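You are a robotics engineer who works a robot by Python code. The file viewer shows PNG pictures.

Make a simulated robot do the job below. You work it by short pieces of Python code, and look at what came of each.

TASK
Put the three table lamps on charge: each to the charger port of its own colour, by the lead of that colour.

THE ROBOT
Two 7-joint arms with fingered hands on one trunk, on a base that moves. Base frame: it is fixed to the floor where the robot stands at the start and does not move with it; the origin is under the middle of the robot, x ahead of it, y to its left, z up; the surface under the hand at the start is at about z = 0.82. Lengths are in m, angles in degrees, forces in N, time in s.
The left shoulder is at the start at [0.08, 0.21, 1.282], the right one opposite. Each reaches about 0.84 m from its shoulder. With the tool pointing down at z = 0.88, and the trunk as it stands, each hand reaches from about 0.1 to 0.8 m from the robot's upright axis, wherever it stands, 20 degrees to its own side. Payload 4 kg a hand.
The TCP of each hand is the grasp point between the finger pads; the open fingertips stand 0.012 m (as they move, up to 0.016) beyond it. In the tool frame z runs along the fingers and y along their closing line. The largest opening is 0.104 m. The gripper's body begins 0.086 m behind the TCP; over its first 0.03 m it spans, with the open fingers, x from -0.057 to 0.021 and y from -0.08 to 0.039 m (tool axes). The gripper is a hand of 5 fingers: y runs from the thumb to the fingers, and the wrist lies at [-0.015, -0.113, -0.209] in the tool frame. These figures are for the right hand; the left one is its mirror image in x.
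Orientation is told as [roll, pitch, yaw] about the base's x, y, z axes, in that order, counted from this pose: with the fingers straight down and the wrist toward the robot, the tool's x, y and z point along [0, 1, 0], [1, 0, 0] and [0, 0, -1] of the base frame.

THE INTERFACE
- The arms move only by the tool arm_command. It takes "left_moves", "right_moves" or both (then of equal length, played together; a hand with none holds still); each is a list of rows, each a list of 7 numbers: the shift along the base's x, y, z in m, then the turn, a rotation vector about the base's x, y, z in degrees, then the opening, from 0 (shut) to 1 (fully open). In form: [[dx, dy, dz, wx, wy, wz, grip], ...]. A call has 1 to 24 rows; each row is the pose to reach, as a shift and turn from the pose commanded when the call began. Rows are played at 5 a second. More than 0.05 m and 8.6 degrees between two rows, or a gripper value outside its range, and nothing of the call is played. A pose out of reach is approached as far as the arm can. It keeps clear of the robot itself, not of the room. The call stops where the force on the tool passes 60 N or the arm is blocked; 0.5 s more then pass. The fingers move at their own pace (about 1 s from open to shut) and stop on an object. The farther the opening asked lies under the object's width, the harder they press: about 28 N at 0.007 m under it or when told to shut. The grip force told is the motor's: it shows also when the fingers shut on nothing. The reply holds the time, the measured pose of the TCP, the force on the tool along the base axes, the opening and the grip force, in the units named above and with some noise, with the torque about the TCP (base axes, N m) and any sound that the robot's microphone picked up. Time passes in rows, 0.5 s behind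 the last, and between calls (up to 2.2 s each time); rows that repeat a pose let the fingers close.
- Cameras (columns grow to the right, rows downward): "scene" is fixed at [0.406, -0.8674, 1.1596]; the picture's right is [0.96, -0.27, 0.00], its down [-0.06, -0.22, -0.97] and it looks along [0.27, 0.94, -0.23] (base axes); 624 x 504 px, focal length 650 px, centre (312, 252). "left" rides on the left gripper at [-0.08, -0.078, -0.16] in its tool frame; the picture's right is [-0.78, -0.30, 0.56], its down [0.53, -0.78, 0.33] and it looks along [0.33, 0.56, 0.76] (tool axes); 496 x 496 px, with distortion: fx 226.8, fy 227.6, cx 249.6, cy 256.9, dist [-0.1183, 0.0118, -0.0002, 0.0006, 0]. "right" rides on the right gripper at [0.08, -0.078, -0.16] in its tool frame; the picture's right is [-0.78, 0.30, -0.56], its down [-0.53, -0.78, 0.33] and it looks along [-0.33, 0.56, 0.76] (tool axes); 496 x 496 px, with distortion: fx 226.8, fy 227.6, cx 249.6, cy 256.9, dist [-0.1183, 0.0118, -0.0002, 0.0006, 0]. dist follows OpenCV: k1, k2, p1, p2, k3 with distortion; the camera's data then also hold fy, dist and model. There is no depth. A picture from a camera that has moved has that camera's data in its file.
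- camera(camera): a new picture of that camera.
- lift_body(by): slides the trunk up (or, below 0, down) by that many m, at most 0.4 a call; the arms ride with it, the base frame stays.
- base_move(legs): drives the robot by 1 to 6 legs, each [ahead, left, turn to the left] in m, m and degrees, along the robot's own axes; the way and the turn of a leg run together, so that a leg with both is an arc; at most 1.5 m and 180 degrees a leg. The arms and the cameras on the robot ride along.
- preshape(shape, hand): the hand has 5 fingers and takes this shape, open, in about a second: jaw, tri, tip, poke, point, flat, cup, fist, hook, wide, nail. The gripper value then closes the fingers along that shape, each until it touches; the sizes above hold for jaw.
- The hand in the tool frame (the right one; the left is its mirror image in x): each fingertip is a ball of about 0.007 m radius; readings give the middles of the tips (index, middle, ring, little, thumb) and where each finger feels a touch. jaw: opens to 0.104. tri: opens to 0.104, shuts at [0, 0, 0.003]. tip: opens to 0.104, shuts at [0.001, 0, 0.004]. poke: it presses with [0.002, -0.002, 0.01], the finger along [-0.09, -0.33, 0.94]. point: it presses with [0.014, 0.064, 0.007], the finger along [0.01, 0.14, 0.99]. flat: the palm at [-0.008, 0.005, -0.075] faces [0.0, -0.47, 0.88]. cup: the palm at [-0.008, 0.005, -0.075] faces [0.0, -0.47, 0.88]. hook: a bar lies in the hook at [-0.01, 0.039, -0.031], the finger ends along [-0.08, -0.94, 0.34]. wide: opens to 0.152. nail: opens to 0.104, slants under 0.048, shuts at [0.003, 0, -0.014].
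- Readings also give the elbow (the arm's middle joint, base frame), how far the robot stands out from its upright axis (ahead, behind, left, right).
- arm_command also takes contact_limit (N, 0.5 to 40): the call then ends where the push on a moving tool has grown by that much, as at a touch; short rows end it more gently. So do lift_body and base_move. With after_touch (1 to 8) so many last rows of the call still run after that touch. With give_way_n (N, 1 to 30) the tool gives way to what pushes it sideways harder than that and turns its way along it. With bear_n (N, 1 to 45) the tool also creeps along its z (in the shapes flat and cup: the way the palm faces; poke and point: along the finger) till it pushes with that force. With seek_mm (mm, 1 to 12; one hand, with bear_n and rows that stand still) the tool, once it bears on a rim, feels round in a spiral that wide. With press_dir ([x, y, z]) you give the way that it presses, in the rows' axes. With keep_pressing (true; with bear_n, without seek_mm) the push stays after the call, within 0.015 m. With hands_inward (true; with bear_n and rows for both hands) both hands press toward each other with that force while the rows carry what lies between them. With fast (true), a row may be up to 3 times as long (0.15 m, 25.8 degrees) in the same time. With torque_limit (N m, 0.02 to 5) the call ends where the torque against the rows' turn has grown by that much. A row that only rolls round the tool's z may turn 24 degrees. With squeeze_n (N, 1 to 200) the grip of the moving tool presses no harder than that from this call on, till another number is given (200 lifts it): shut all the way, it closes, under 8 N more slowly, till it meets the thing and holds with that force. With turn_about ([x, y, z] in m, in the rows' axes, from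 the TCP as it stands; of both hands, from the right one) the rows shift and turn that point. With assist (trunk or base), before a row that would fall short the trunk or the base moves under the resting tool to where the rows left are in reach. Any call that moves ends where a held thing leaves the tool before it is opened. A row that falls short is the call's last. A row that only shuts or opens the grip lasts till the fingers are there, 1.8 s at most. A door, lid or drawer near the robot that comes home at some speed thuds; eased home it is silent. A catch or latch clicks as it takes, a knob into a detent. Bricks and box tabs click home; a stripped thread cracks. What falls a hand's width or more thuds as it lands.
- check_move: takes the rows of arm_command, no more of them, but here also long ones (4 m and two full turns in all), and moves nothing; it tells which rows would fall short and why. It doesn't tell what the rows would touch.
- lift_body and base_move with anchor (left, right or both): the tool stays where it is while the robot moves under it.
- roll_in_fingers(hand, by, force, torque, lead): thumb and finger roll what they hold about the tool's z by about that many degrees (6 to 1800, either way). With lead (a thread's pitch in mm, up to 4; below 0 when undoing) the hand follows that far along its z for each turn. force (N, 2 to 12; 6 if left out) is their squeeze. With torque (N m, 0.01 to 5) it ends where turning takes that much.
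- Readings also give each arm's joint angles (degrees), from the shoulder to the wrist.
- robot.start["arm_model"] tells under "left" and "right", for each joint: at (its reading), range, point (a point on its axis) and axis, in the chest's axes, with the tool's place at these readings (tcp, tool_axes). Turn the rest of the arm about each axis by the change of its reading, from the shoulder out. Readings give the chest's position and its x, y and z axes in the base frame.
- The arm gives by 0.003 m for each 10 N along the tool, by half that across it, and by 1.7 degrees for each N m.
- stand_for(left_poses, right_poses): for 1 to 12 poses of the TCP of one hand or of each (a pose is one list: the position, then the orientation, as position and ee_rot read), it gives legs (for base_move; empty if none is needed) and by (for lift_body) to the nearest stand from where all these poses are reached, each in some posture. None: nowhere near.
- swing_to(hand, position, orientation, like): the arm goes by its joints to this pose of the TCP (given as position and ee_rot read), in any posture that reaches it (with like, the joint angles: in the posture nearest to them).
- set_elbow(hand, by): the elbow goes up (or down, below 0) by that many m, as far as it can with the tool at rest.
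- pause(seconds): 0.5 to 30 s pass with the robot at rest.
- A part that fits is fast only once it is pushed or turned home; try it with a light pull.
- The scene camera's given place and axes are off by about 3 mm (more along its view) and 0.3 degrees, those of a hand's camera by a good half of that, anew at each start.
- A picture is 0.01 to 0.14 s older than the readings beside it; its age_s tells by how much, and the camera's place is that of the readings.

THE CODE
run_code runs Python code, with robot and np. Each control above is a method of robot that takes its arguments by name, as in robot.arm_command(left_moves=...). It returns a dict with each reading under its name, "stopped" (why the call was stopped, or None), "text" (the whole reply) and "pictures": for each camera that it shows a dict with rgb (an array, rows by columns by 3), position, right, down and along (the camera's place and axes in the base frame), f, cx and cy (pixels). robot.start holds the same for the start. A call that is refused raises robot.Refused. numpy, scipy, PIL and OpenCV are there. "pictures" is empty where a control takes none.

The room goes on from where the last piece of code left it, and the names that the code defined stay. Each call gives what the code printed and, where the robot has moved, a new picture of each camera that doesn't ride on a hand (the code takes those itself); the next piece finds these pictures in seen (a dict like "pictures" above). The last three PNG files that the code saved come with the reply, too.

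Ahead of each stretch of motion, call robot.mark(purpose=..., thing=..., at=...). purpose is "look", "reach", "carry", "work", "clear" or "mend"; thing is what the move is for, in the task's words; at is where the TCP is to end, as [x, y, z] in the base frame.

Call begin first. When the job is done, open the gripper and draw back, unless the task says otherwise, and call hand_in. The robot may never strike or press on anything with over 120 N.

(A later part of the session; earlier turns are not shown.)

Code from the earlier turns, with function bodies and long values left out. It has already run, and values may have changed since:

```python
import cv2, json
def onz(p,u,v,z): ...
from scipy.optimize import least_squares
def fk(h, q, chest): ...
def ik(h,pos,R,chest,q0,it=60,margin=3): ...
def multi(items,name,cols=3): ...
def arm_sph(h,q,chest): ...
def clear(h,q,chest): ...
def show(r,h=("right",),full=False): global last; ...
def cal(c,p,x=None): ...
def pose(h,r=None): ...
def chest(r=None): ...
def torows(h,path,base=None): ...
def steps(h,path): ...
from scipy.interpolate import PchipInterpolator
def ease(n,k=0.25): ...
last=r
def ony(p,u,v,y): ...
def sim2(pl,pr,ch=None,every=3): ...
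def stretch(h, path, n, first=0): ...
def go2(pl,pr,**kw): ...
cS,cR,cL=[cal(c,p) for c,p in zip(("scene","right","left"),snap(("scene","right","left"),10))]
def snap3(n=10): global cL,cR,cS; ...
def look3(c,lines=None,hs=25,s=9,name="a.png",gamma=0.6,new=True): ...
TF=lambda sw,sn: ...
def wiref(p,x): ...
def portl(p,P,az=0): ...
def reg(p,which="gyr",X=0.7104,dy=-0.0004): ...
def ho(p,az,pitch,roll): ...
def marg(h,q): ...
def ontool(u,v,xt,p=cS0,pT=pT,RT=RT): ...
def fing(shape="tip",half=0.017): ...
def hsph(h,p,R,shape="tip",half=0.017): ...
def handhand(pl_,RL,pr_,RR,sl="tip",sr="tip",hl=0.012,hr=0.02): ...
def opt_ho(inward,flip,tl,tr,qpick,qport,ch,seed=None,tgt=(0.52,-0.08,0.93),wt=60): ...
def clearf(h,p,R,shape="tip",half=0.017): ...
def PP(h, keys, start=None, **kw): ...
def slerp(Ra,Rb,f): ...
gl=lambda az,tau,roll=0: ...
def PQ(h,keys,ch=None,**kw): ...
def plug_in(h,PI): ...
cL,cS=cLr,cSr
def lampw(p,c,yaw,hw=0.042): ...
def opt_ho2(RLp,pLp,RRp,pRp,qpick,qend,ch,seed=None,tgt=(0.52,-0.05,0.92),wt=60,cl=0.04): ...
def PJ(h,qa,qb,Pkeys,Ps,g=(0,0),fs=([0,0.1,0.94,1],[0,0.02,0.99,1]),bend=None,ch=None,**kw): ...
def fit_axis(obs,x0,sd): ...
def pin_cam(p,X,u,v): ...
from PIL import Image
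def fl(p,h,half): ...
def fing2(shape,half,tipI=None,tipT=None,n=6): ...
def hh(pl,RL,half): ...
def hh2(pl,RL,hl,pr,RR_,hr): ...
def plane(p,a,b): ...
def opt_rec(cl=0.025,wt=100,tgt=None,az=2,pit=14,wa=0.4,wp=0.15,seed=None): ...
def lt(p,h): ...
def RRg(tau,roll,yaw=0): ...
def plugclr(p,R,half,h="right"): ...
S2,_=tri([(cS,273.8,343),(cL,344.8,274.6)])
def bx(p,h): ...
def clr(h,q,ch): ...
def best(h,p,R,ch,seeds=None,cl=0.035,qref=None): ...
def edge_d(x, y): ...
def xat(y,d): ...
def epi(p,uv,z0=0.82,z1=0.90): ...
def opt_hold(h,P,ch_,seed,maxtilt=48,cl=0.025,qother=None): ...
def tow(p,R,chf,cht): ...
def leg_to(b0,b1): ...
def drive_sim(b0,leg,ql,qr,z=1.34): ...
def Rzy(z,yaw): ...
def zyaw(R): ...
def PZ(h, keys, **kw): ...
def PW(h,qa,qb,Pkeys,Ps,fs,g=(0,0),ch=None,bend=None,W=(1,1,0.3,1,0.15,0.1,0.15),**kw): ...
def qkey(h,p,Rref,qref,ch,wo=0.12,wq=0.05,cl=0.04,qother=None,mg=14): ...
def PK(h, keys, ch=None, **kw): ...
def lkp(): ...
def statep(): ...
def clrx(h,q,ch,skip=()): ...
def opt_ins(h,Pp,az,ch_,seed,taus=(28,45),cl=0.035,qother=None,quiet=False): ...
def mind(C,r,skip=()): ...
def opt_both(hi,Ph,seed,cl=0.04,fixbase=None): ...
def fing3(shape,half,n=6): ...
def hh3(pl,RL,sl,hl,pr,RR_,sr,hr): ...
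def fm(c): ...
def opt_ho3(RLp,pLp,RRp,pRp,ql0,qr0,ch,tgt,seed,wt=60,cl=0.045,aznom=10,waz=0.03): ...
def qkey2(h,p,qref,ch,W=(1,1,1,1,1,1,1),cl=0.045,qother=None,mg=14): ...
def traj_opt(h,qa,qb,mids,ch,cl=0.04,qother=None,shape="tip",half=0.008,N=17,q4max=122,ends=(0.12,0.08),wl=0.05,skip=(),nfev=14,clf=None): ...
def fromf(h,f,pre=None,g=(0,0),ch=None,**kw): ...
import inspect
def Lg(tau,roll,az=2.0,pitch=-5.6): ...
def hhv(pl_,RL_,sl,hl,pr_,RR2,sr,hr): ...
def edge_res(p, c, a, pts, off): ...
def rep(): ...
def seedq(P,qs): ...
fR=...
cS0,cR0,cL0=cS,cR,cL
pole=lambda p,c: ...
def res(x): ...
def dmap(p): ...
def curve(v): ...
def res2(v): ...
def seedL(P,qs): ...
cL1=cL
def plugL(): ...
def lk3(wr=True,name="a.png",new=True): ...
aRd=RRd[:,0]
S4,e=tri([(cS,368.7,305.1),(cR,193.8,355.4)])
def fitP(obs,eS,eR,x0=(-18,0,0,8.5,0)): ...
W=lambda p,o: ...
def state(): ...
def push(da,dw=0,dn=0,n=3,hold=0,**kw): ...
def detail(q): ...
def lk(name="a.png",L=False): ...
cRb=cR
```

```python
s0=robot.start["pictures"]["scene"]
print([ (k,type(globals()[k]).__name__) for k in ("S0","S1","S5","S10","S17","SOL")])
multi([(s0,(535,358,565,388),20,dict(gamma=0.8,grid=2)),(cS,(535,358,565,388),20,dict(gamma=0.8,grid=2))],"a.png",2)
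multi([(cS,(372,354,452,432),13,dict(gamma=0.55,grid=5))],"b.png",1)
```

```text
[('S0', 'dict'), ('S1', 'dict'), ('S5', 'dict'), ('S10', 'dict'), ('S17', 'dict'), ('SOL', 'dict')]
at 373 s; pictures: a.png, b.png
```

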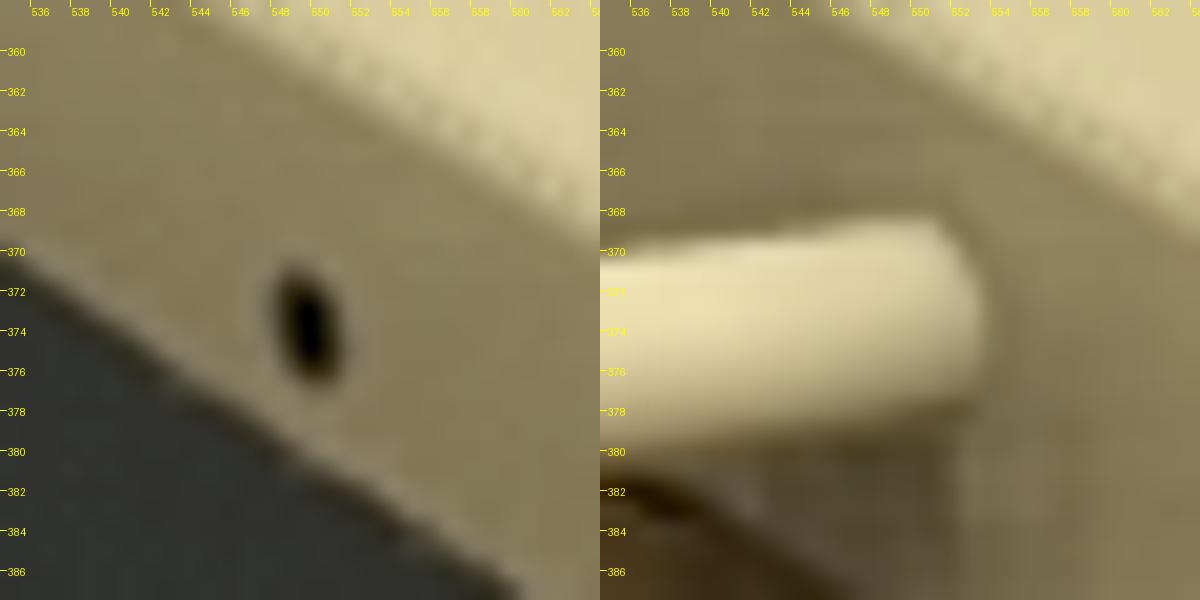

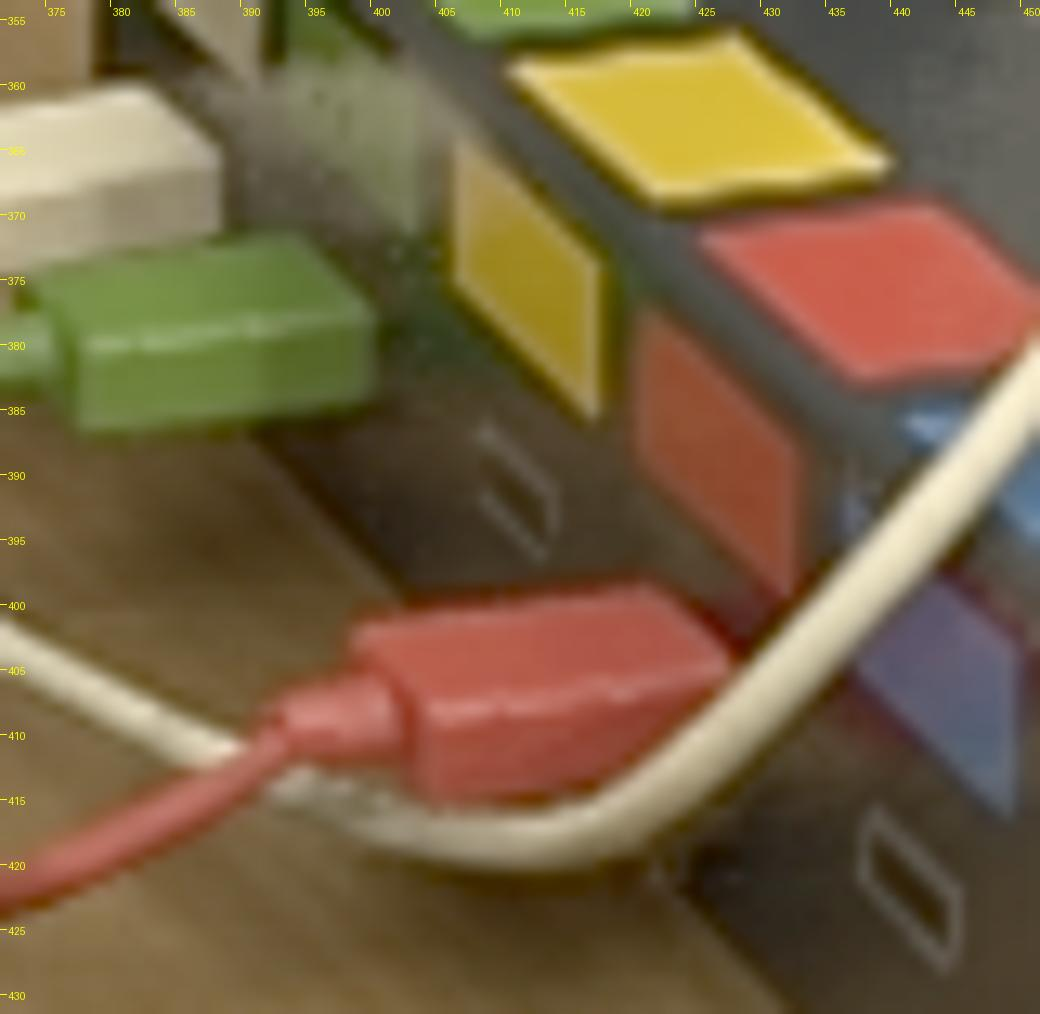

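```python
ch=chest(); ql=np.array(last["left_joint angles"]); qr=np.array(last["right_joint angles"]); pl,RL=pose("left"); pr,RR=pose("right")
def seedh(h,P,qs):
    def res(q):
        p,R,_,_=fk(h,q,ch); return np.r_[(p-P)*1000,0.2*(q-qs),0.6*max(0,-95-q[5]),0.6*max(0,q[3]-114)]
    return least_squares(res,qs).x
# left
pl0=pl+aRd*0.0015
vl=[pl0+np.array([-0.003,0.002,0.03]),np.array([0.675,0.075,0.935]),np.array([0.60,0.14,0.99])]
qlv=[ik("left",vl[0],RL,ch,ql)[0],seedh("left",vl[1],np.array([42,10,-30,84,60,-70,-140.])),seedh("left",vl[2],np.array([50,3,-25,105,48,-82,-135.]))]
# right
vr=[pr+np.array([-0.003,-0.004,0.014]),np.array([0.78,-0.035,0.925]),np.array([0.735,-0.115,0.965]),np.array([0.67,-0.22,1.0]),np.array([0.56,-0.33,1.02])]
qs0=[ik("right",vr[0],RR,ch,qr)[0],fR(0.86),fR(0.68),np.array([8,10,-12,82,55,-66,14.]),np.array([10,-5,-14,100,50,-68,14.])]
qrv=[seedh("right",P,q) for P,q in zip(vr,qs0)]
for h,V,Q in (("left",vl,qlv),("right",vr,qrv)):
    for P,q in zip(V,Q): print(h,P.round(3),q.round(),fk(h,q,ch)[1][:,2].round(2),clear(h,q,ch))
N=18; ss=ease(N,0.2)
def mk(h,keys):
    s=[k[0] for k in keys]; V=PchipInterpolator(s,np.array([np.r_[k[1],k[2],k[3]] for k in keys]))(ss)
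    return [(v[:3],fk(h,v[3:10],ch)[1],float(v[10])) for v in V]
qlf=ik("left",pl0,RL,ch,ql)[0]; qrf=ik("right",pr,RR,ch,qr)[0]
pL=[(pl0,RL,0.2)]*2+mk("left",[(0,pl0,qlf,0.2),(0.17,vl[0],qlv[0],0.22),(0.55,vl[1],qlv[1],0.6),(1,vl[2],qlv[2],1.0)])
pR=[(pr-[0,0,0.004],RR,0),(pr,RR,0)]+mk("right",[(0,pr,qrf,0),(0.06,vr[0],qrv[0],0),(0.22,vr[1],qrv[1],0.05),(0.44,vr[2],qrv[2],0.3),(0.7,vr[3],qrv[3],0.8),(1,vr[4],qrv[4],1.0)])
print(steps("left",pL),steps("right",pR))
_=sim2(pL,pR,every=3)
for (p,R,g),(p2,R2_,g2) in zip(pL,pR): print(p.round(3),round(g,2),clearf("left",p,R,"tip",0.007+0.052*g),"|",p2.round(3),round(g2,2),clearf("right",p2,R2_,"tip",0.007+0.052*g2))
rowsL=torows("left",pL,base=(pl-aRd*0.001,RL)); rowsR=torows("right",pR,base=(pr-[0,0,0.007],RR))
print(robot.check_move(left_moves=rowsL,right_moves=rowsR)["text"])
```

```text
left [0.72  0.032 0.881] [  36.   14.  -34.   69.   69.  -58. -140.] [ 0.74  0.07 -0.67] (0.048, 'base_g', 'hand')
left [0.675 0.075 0.935] [  44.    9.  -28.   85.   60.  -72. -140.] [ 0.77  0.12 -0.63] (0.058, 'lamp_g', 'hand')
left [0.6  0.14 0.99] [  53.    2.  -22.  106.   47.  -84. -135.] [ 0.69  0.35 -0.63] (0.115, 'lamp_g', 'hand')
right [0.815 0.006 0.889] [-12.  39. -17.  35.  49. -27.  12.] [-0.18  0.66 -0.73] (0.042, 'lamp_r', 'hand')
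right [ 0.78  -0.035  0.925] [ -5.  31. -12.  52.  55. -45.   6.] [-0.33  0.71 -0.63] (0.05, 'lamp_r', 'hand')
right [ 0.735 -0.115  0.965] [  7.  21.  -9.  69.  60. -66.  12.] [-0.46  0.77 -0.44] (0.057, 'charger', 'hand')
right [ 0.67 -0.22  1.  ] [ 19.   2.  -2.  95.  59. -80.  13.] [-0.36  0.85 -0.39] (0.088, 'charger', 'hand')
right [ 0.56 -0.33  1.02] [ 28. -21.  19. 116.  66. -95.  13.] [-0.2   0.92 -0.33] (0.155, 'charger', 'hand')
[0.0171 2.3179] [0.0345 5.478 ]
0 True True [  34.   16.  -34.   62.   73.  -54. -145.] [-14.  42. -16.  27.  57. -23.   3.] [(0.025, 'base_g', 'hand'), (0.036, 'lamp_r', 'hand'), (0.067, 'hand', 'hand')]
3 True True [  35.   15.  -34.   64.   72.  -55. -143.] [-12.  39. -17.  34.  49. -26.  12.] [(0.032, 'base_g', 'hand'), (0.043, 'lamp_r', 'hand'), (0.067, 'hand', 'hand')]
6 True True [  37.   14.  -34.   72.   67.  -59. -140.] [ -2.  31. -16.  53.  57. -45.   6.] [(0.049, 'lamp_r', 'hand'), (0.052, 'lamp_r', 'hand'), (0.102, 'hand', 'hand')]
9 True True [  43.   11.  -32.   80.   63.  -67. -140.] [  9.  21. -12.  68.  61. -65.  12.] [(0.055, 'lamp_g', 'hand'), (0.056, 'charger', 'hand'), (0.18, 'hand', 'hand')]
12 True True [  48.    8.  -30.   89.   58.  -74. -139.] [ 19.   7.  -7.  89.  60. -76.  13.] [(0.063, 'lamp_g', 'hand'), (0.081, 'charger', 'hand'), (0.27, 'hand', 'hand')]
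15 True True [  52.    4.  -27.   99.   52.  -80. -137.] [ 28.  -8.   1. 106.  60. -88.  13.] [(0.088, 'lamp_g', 'hand'), (0.104, 'charger', 'hand'), (0.283, 'upper', 'upper')]
18 True True [  55.    2.  -25.  106.   48.  -84. -135.] [ 35. -19.  11. 115.  64. -97.  12.] [(0.112, 'lamp_g', 'hand'), (0.148, 'charger', 'hand'), (0.239, 'upper', 'upper')]
19 True True [  55.    2.  -25.  106.   47.  -84. -135.] [ 36. -20.  13. 116.  64. -98.  12.] [(0.115, 'lamp_g', 'hand'), (0.156, 'charger', 'hand'), (0.233, 'upper', 'upper')]
worst [(0.025, 'base_g', 'hand', 0), (0.036, 'lamp_r', 'hand', 0), (0.067, 'hand', 'hand', 0)]
[0.723 0.03  0.85 ] 0.2 (0.017, 'table', 'thumb0') | [0.818 0.01  0.871] 0 (-0.002, 'base_r', 'thumb0')
[0.723 0.03  0.85 ] 0.2 (0.017, 'table', 'thumb0') | [0.818 0.01  0.875] 0 (0.002, 'base_r', 'thumb0')
[0.723 0.03  0.854] 0.2 (0.021, 'table', 'thumb0') | [0.817 0.01  0.879] 0.0 (0.006, 'base_r', 'thumb0')
[0.723 0.03  0.86 ] 0.2 (0.027, 'table', 'thumb0') | [0.816 0.007 0.887] 0.0 (0.014, 'base_r', 'thumb0')
[0.722 0.031 0.869] 0.21 (0.029, 'base_r', 'thumb0') | [ 0.809 -0.     0.899] 0.0 (0.024, 'lamp_r', 'index0')
[0.72  0.032 0.88 ] 0.22 (0.032, 'base_r', 'thumb0') | [ 0.793 -0.018  0.913] 0.03 (0.039, 'lamp_r', 'index0')
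[0.717 0.035 0.89 ] 0.25 (0.039, 'base_r', 'thumb0') | [ 0.777 -0.039  0.928] 0.06 (0.055, 'lamp_r', 'index2')
[0.71  0.041 0.9  ] 0.31 (0.038, 'lamp_g', 'ring0') | [ 0.764 -0.061  0.941] 0.11 (0.064, 'lamp_g', 'thumb2')
[0.702 0.049 0.91 ] 0.38 (0.036, 'lamp_g', 'ring0') | [ 0.751 -0.087  0.953] 0.2 (0.058, 'charger', 'lit1')
[0.692 0.059 0.919] 0.47 (0.038, 'lamp_g', 'mid0') | [ 0.736 -0.112  0.964] 0.29 (0.05, 'lamp_g', 'thumb0')
[0.682 0.068 0.928] 0.55 (0.042, 'lamp_g', 'mid0') | [ 0.721 -0.139  0.974] 0.41 (0.044, 'lamp_g', 'thumb0')
[0.673 0.077 0.937] 0.62 (0.048, 'lamp_g', 'mid0') | [ 0.706 -0.166  0.984] 0.56 (0.052, 'lamp_g', 'thumb0')
[0.663 0.086 0.946] 0.68 (0.055, 'lamp_g', 'mid0') | [ 0.688 -0.194  0.993] 0.7 (0.072, 'lamp_g', 'thumb0')
[0.653 0.095 0.955] 0.74 (0.064, 'lamp_g', 'mid0') | [ 0.67 -0.22  1.  ] 0.8 (0.089, 'charger', 'lit1')
[0.642 0.105 0.963] 0.8 (0.069, 'lamp_g', 'index2') | [ 0.649 -0.246  1.006] 0.87 (0.096, 'charger', 'lit1')
[0.63  0.114 0.971] 0.86 (0.075, 'lamp_g', 'index2') | [ 0.626 -0.271  1.011] 0.93 (0.108, 'charger', 'lit1')
[0.619 0.124 0.979] 0.91 (0.082, 'lamp_g', 'index2') | [ 0.601 -0.294  1.015] 0.97 (0.117, 'charger', 'index0')
[0.61  0.132 0.984] 0.96 (0.089, 'lamp_g', 'index2') | [ 0.582 -0.312  1.018] 0.99 (0.126, 'charger', 'index0')
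[0.603 0.137 0.988] 0.99 (0.094, 'lamp_g', 'index2') | [ 0.568 -0.324  1.019] 1.0 (0.133, 'charger', 'index0')
[0.6  0.14 0.99] 1.0 (0.097, 'lamp_g', 'index2') | [ 0.56 -0.33  1.02] 1.0 (0.137, 'charger', 'index0')
every row is in reach
left fingertips at the last pose, as now bent (base frame): [[0.604, 0.134, 0.984], [0.563, 0.122, 1.033], [0.569, 0.123, 1.05], [0.573, 0.121, 1.062], [0.6, 0.148, 0.988]]
right fingertips at the last pose, as now bent (base frame): [[0.558, -0.327, 1.016], [0.562, -0.389, 1.03], [0.557, -0.402, 1.019], [0.553, -0.411, 1.011], [0.551, -0.328, 1.021]]
at 373 s; pictures: scene
```

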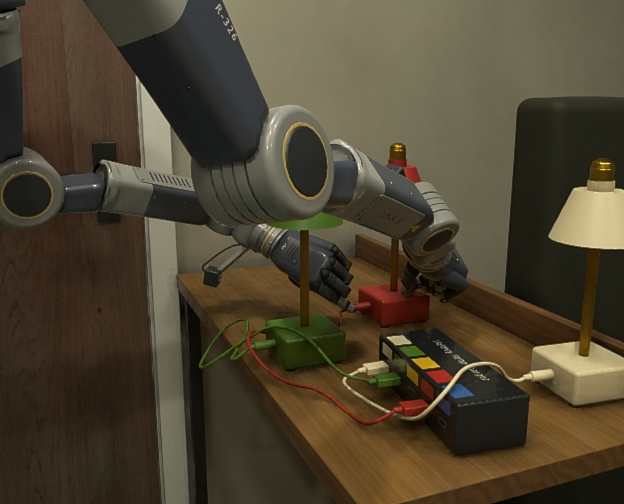

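```python
KP=[S4,S2,np.array([0.87,-0.268,0.845]),np.array([0.69,-0.2,0.84]),np.array([0.69,-0.24,0.84]),np.array([0.69,-0.3,0.84])]
def vis(q,h="right"):
    C,r_,nm=arm_sph(h,q,ch); O=np.array(cS["position"]); o=[]
    for K in KP:
        d=(K-O)/np.linalg.norm(K-O); o.append(float((np.linalg.norm(np.cross(C-O,d),axis=1)-r_).min()))
    return np.round(o,3)
for P in ((0.60,-0.25,1.10),(0.62,-0.24,1.13),(0.58,-0.25,1.15)):
    q=seedh("right",np.array(P),np.array([5,10,-12,95,55,-70,14.])); print(P,q.round(),fk("right",q,ch)[1][:,2].round(2),fk("right",q,ch)[2][3].round(2),clear("right",q,ch),clearf("right",*fk("right",q,ch)[:2],"tip",0.059),vis(q))
```

```text
(0.6, -0.25, 1.1) [ 21.  -4.   6. 115.  71. -96.  13.] [-0.4   0.85 -0.35] [ 0.31 -0.42  1.04] (0.173, 'lamp_g', 'hand') (0.113, 'lamp_g', 'index0') [0.074 0.07  0.152 0.113 0.124 0.141]
(0.62, -0.24, 1.13) [ 22.   2.   4. 115.  72. -95.  14.] [-0.39  0.84 -0.38] [ 0.35 -0.42  1.04] (0.18, 'lamp_g', 'hand') (0.123, 'lamp_g', 'index0') [0.079 0.067 0.168 0.118 0.129 0.147]
(0.58, -0.25, 1.15) [ 22.  -6.   8. 115.  86. -96.  14.] [-0.44  0.89 -0.15] [ 0.31 -0.41  1.05] (0.181, 'lamp_g', 'hand') (0.135, 'lamp_g', 'index0') [0.072 0.068 0.145 0.11  0.121 0.138]
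at 373 s; pictures: none, as the robot has not moved
```

```python
vr=[pr+np.array([-0.003,-0.004,0.014]),np.array([0.78,-0.035,0.925]),np.array([0.738,-0.118,0.968]),np.array([0.68,-0.205,1.03]),np.array([0.60,-0.25,1.10])]
qs0=[qrv[0],qrv[1],qrv[2],np.array([10,10,-8,88,58,-72,14.]),np.array([5,10,-12,95,55,-70,14.])]
qrv=[seedh("right",P,q) for P,q in zip(vr,qs0)]
pR=[(pr-[0,0,0.004],RR,0),(pr,RR,0)]+mk("right",[(0,pr,qrf,0),(0.06,vr[0],qrv[0],0),(0.22,vr[1],qrv[1],0.05),(0.45,vr[2],qrv[2],0.25),(0.73,vr[3],qrv[3],0.75),(1,vr[4],qrv[4],1.0)])
print(steps("right",pR)); _=sim2(pL,pR,every=6)
mn=min(clearf("right",p,R,"tip",0.007+0.052*g) for p,R,g in pR[6:]); print(mn)
rowsR=torows("right",pR,base=(pr-[0,0,0.007],RR))
assert mn[0]>0.035 and "every row is in reach" in robot.check_move(left_moves=rowsL,right_moves=rowsR)["text"]
robot.mark(purpose="clear",thing="red lead's round plug and red lamp",at=[float(x) for x in pL[-1][0]])
r=robot.arm_command(left_moves=rowsL,right_moves=rowsR); show(r,("left","right"),full=True)
snap3(16)
Image.fromarray((255*(np.hstack([cR["rgb"],cL["rgb"]])/255.)**0.7).astype(np.uint8)).resize((1984,992),Image.BICUBIC).save("c.png")
multi([(cS,(180,130,624,470),4,dict(gamma=0.7,grid=50))],"a.png",1)
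```

```text
[0.0306 5.2431]
0 True True [  34.   16.  -34.   62.   73.  -54. -145.] [-14.  42. -16.  27.  57. -23.   3.] [(0.025, 'base_g', 'hand'), (0.036, 'lamp_r', 'hand'), (0.067, 'hand', 'hand')]
6 True True [  37.   14.  -34.   72.   67.  -59. -140.] [ -2.  31. -16.  53.  57. -45.   6.] [(0.049, 'lamp_r', 'hand'), (0.052, 'lamp_r', 'hand'), (0.102, 'hand', 'hand')]
12 True True [  48.    8.  -30.   89.   58.  -74. -139.] [ 17.  10.  -8.  87.  61. -75.  13.] [(0.063, 'lamp_g', 'hand'), (0.096, 'charger', 'hand'), (0.261, 'hand', 'hand')]
18 True True [  55.    2.  -25.  106.   48.  -84. -135.] [ 27.  -4.   0. 114.  70. -95.  13.] [(0.112, 'lamp_g', 'hand'), (0.171, 'lamp_g', 'hand'), (0.282, 'upper', 'upper')]
19 True True [  55.    2.  -25.  106.   47.  -84. -135.] [ 28.  -4.   1. 115.  71. -96.  13.] [(0.115, 'lamp_g', 'hand'), (0.173, 'lamp_g', 'hand'), (0.279, 'upper', 'upper')]
worst [(0.025, 'base_g', 'hand', 0), (0.036, 'lamp_r', 'hand', 0), (0.067, 'hand', 'hand', 0)]
(0.048, 'lamp_g', 'thumb0')
t 377.9 stopped: None
  left pos [0.6003, 0.1383, 0.9873] rot [49.9, 11.2, -72.6] F [-0.5, 1.0, 1.0] T [-0.01, -0.01, 0.01] w 0.0968 gf 0.1
   q [53.3, 1.3, -22.8, 107.0, 46.9, -84.3, -134.7] elbow [0.2318, -0.0262, 1.0417] tips [-0.0013, 0.0568, 0.0037] [0.0002, -0.0591, 0.0019]
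  right pos [0.5964, -0.2506, 1.0963] rot [68.9, 6.9, 22.6] F [0.6, -0.2, 0.1] T [-0.03, 0.0, -0.03] w 0.1022 gf 0.1
   q [25.7, -5.1, 2.8, 115.9, 70.3, -96.3, 12.4] elbow [0.3095, -0.4129, 1.0434] tips [-0.0004, 0.0566, 0.0037] [-0.0003, -0.0599, 0.0008]
  > left joints allow a turn about the tool's z of: [200.0, -170.0]
  > right joints allow a turn about the tool's z of: [50.0, -180.0]
 base [0.2218, -0.2429, 15.0] chest [0.2239, -0.2412, 1.3424] [-0.718, 0.122]
at 387 s; pictures: scene, c.png, a.png
```

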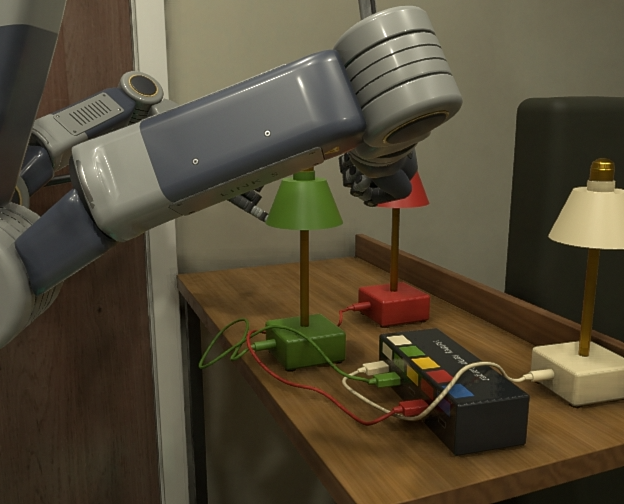

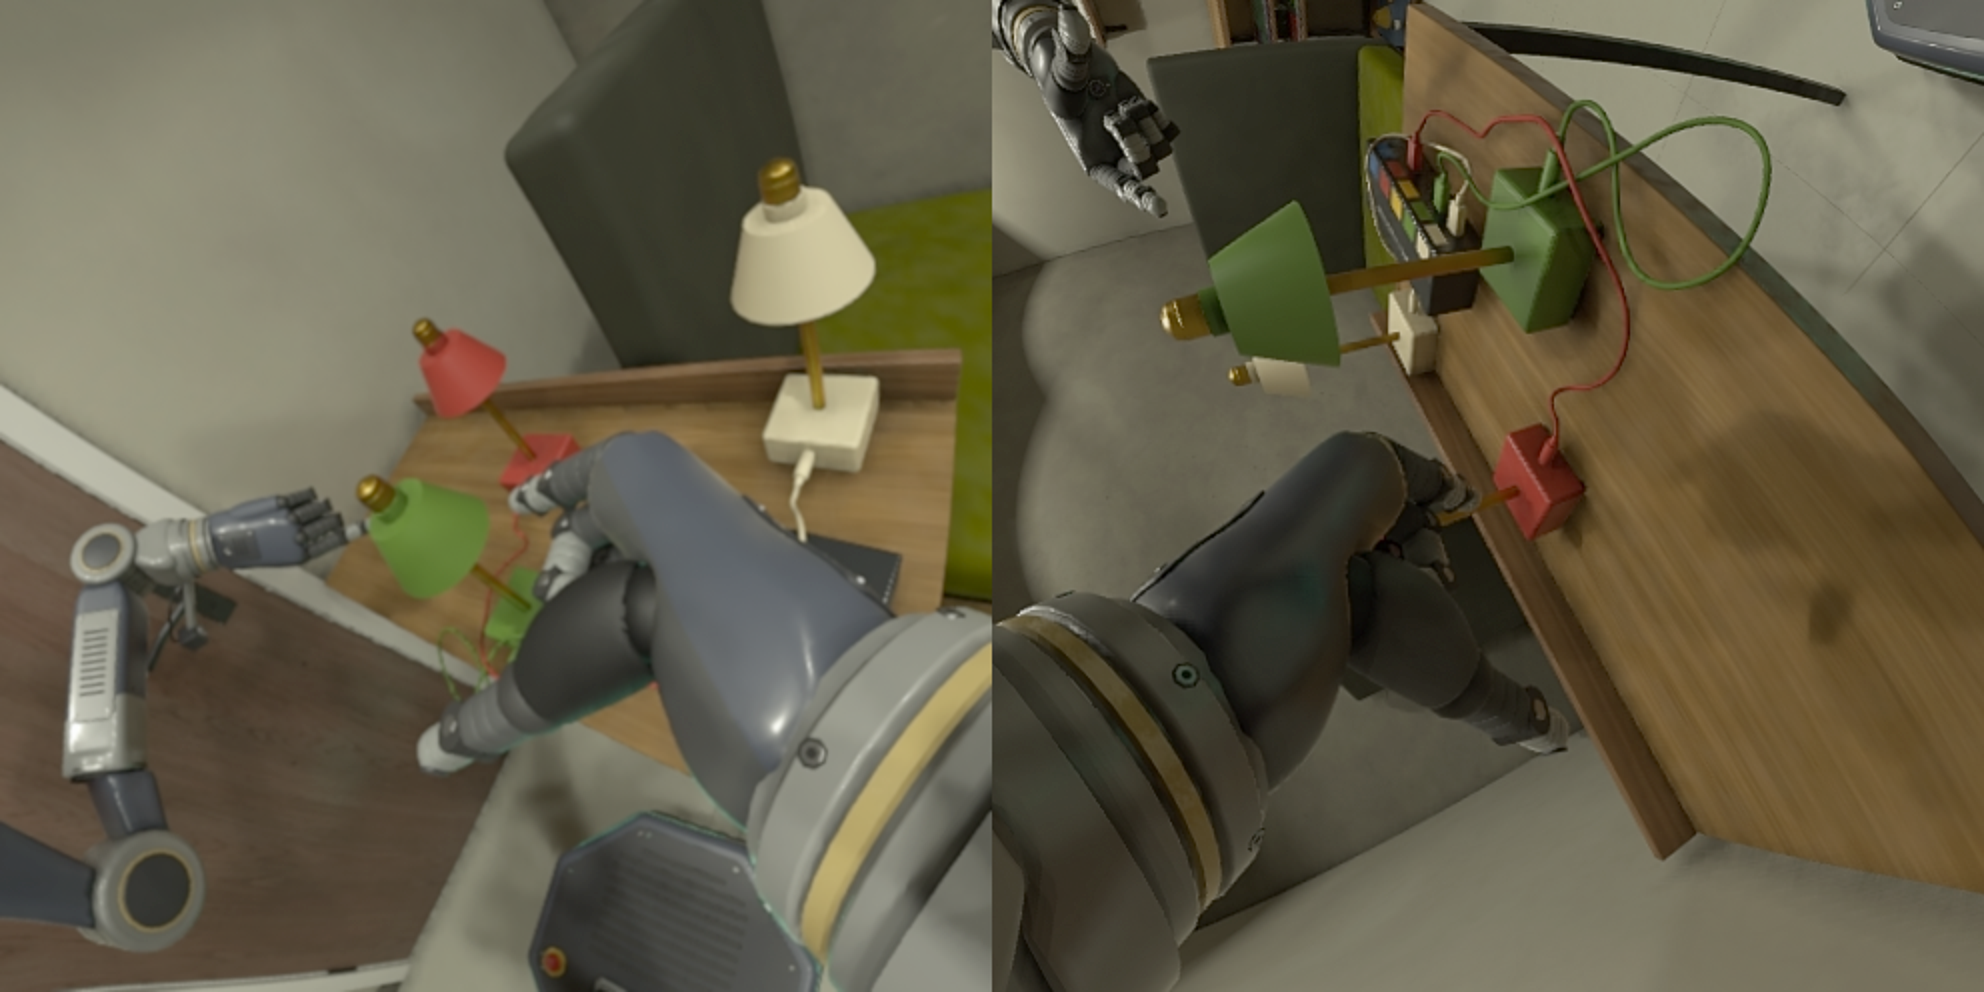

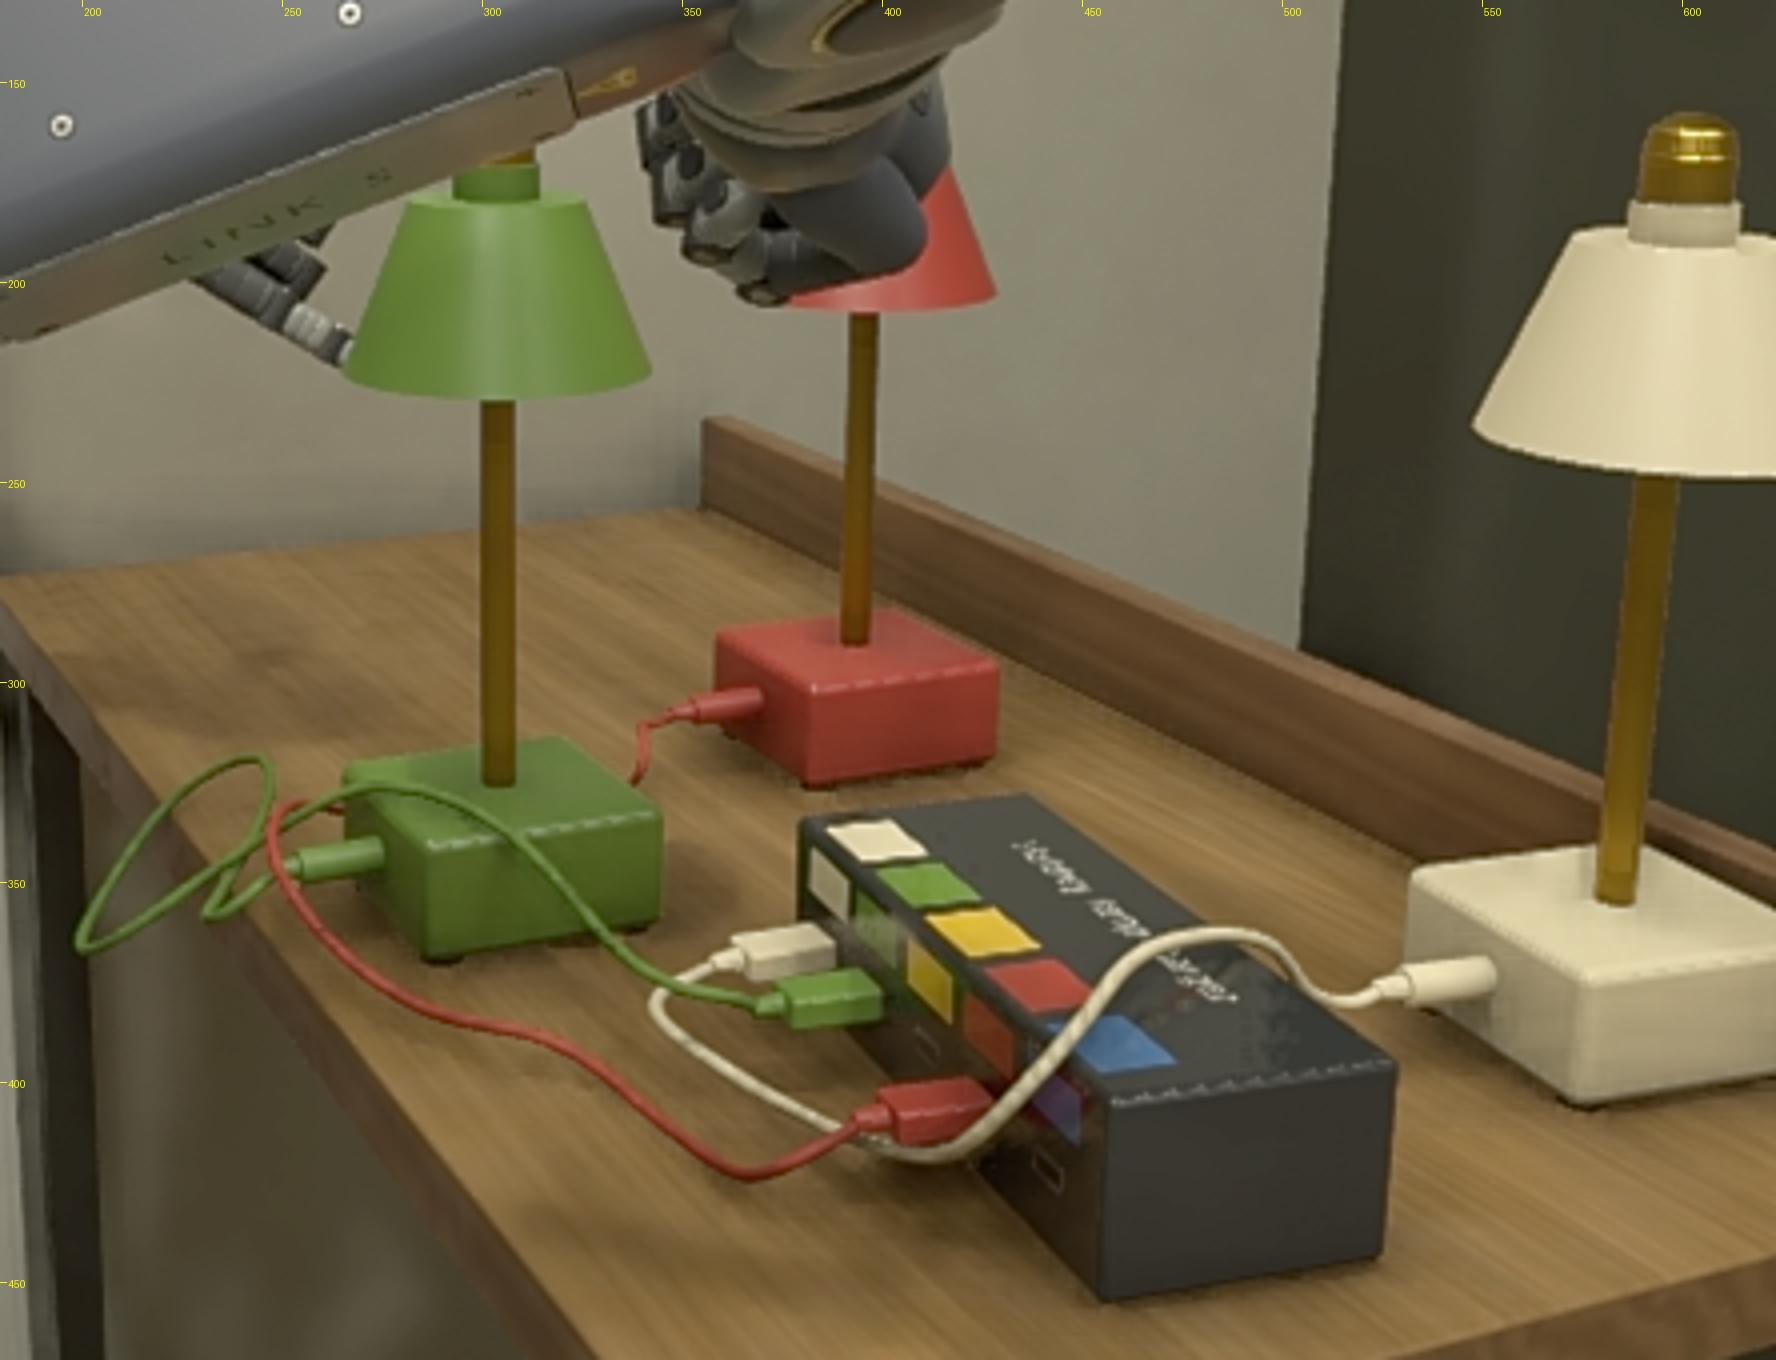

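```python
s0c=cal("scene",s0)
multi([(s0c,(370,310,570,470),4,dict(gamma=0.6,grid=20)),(cS,(370,310,570,470),4,dict(gamma=0.6,grid=20))],"a.png",2)
multi([(s0c,(340,285,385,320),14,dict(gamma=0.6,grid=5)),(cS,(340,285,385,320),14,dict(gamma=0.6,grid=5)),(cL,(262,208,300,243),14,dict(gamma=0.6,grid=5))],"b.png",3)
def shift(box,rad=45):
    x0,y0,x1,y1=box; T=s0c["rgb"][y0:y1,x0:x1].astype(np.float32); X0,Y0=max(0,x0-rad),max(0,y0-rad); I=cS["rgb"][Y0:y1+rad,X0:x1+rad].astype(np.float32)
    m=cv2.matchTemplate(I,T,cv2.TM_CCOEFF_NORMED); j,i=np.unravel_index(m.argmax(),m.shape); return i+X0-x0,j+Y0-y0,round(float(m.max()),2)
for n,b in (("green",(290,290,350,365)),("red",(380,250,432,325)),("white",(560,290,612,400))): print(n,shift(b,10))
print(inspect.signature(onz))
```

```text
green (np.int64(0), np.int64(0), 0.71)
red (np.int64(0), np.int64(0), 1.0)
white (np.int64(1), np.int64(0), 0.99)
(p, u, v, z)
at 387 s; pictures: a.png, b.png
```

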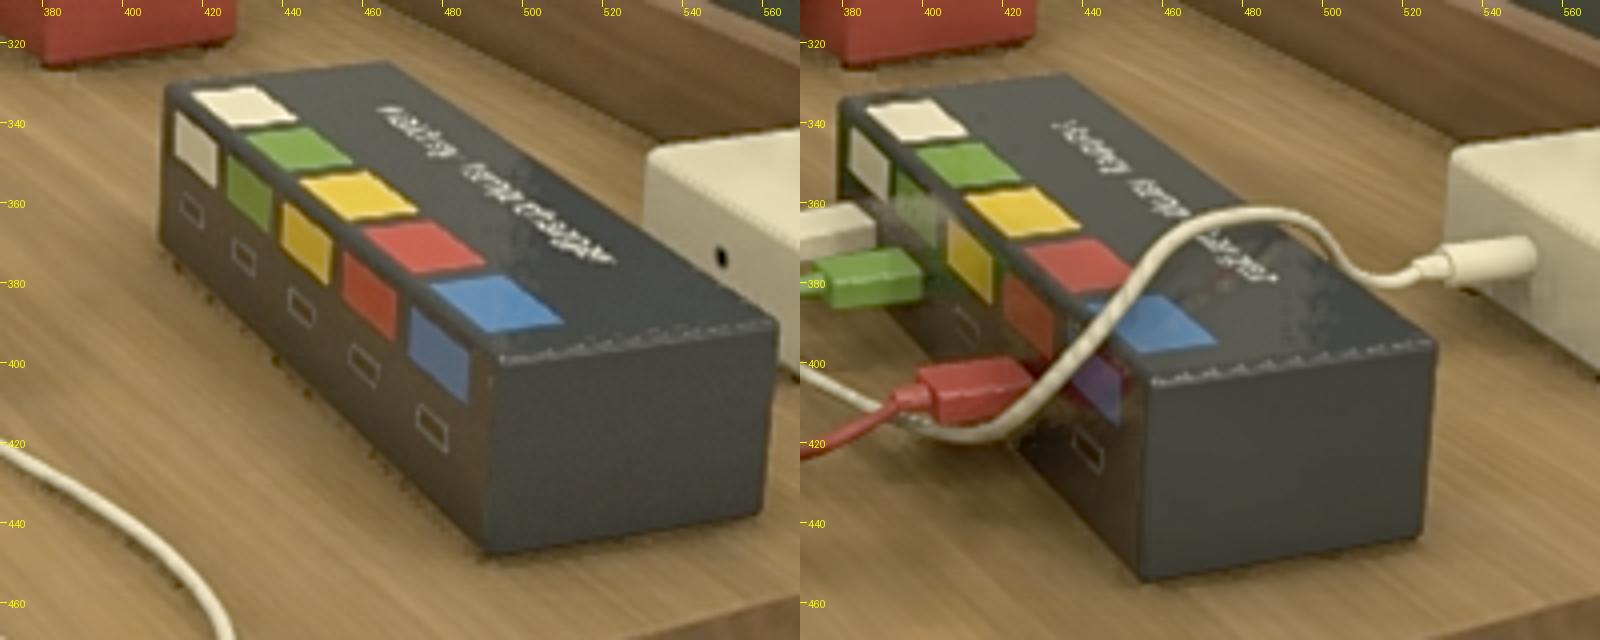

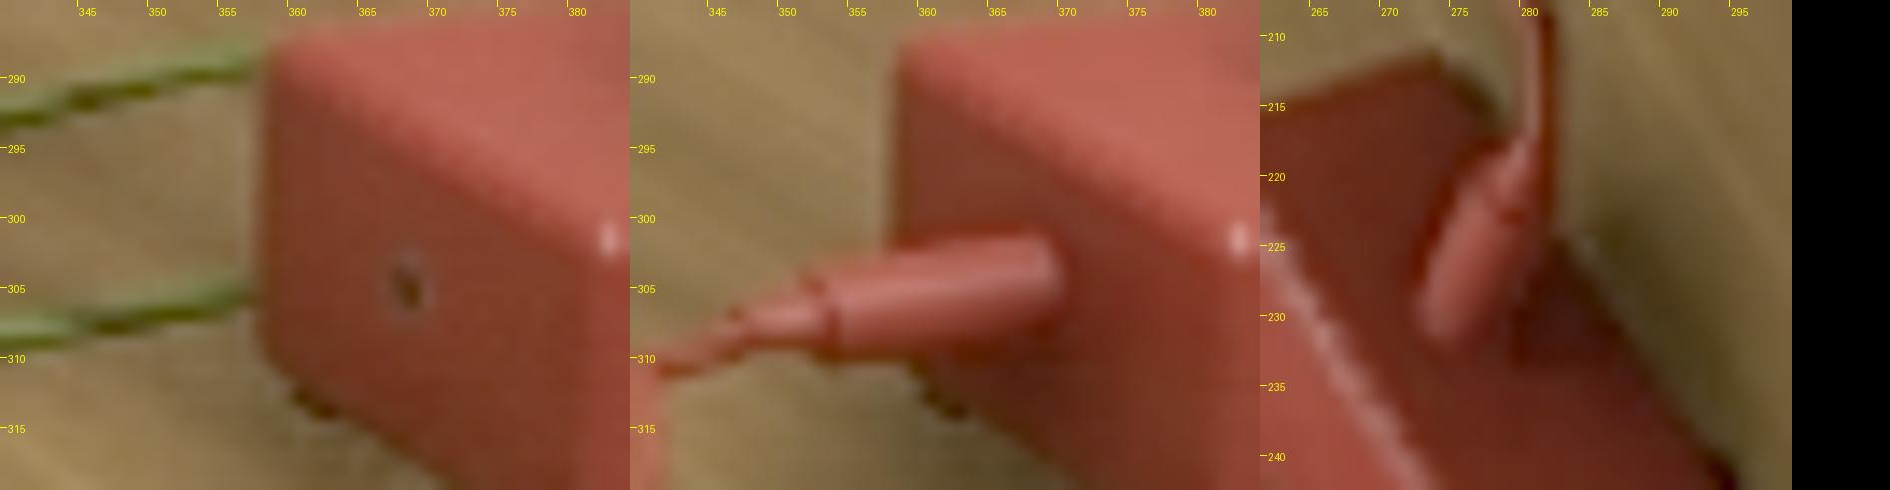

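```python
for (a,b,z) in (((411.5,330.5),(380,334),0.877),((466,325),(436.5,328),0.877),((563.5,390),(528.5,394.5),0.877),((492,447.5),(455,454.5),0.8215)):
    d=onz(cS,*b,z)-onz(s0c,*a,z); print((d*1000).round(1),round(float(np.linalg.norm(d))*1000,1))
```

```text
[-42.4  -2.6   0. ] 42.5
[-41.5  -1.7   0. ] 41.6
[-39.5  -0.4   0. ] 39.5
[-41.5  -2.6   0. ] 41.6
at 387 s; pictures: none, as the robot has not moved
```

Request:
hand_in()

```text
Handed in.
```

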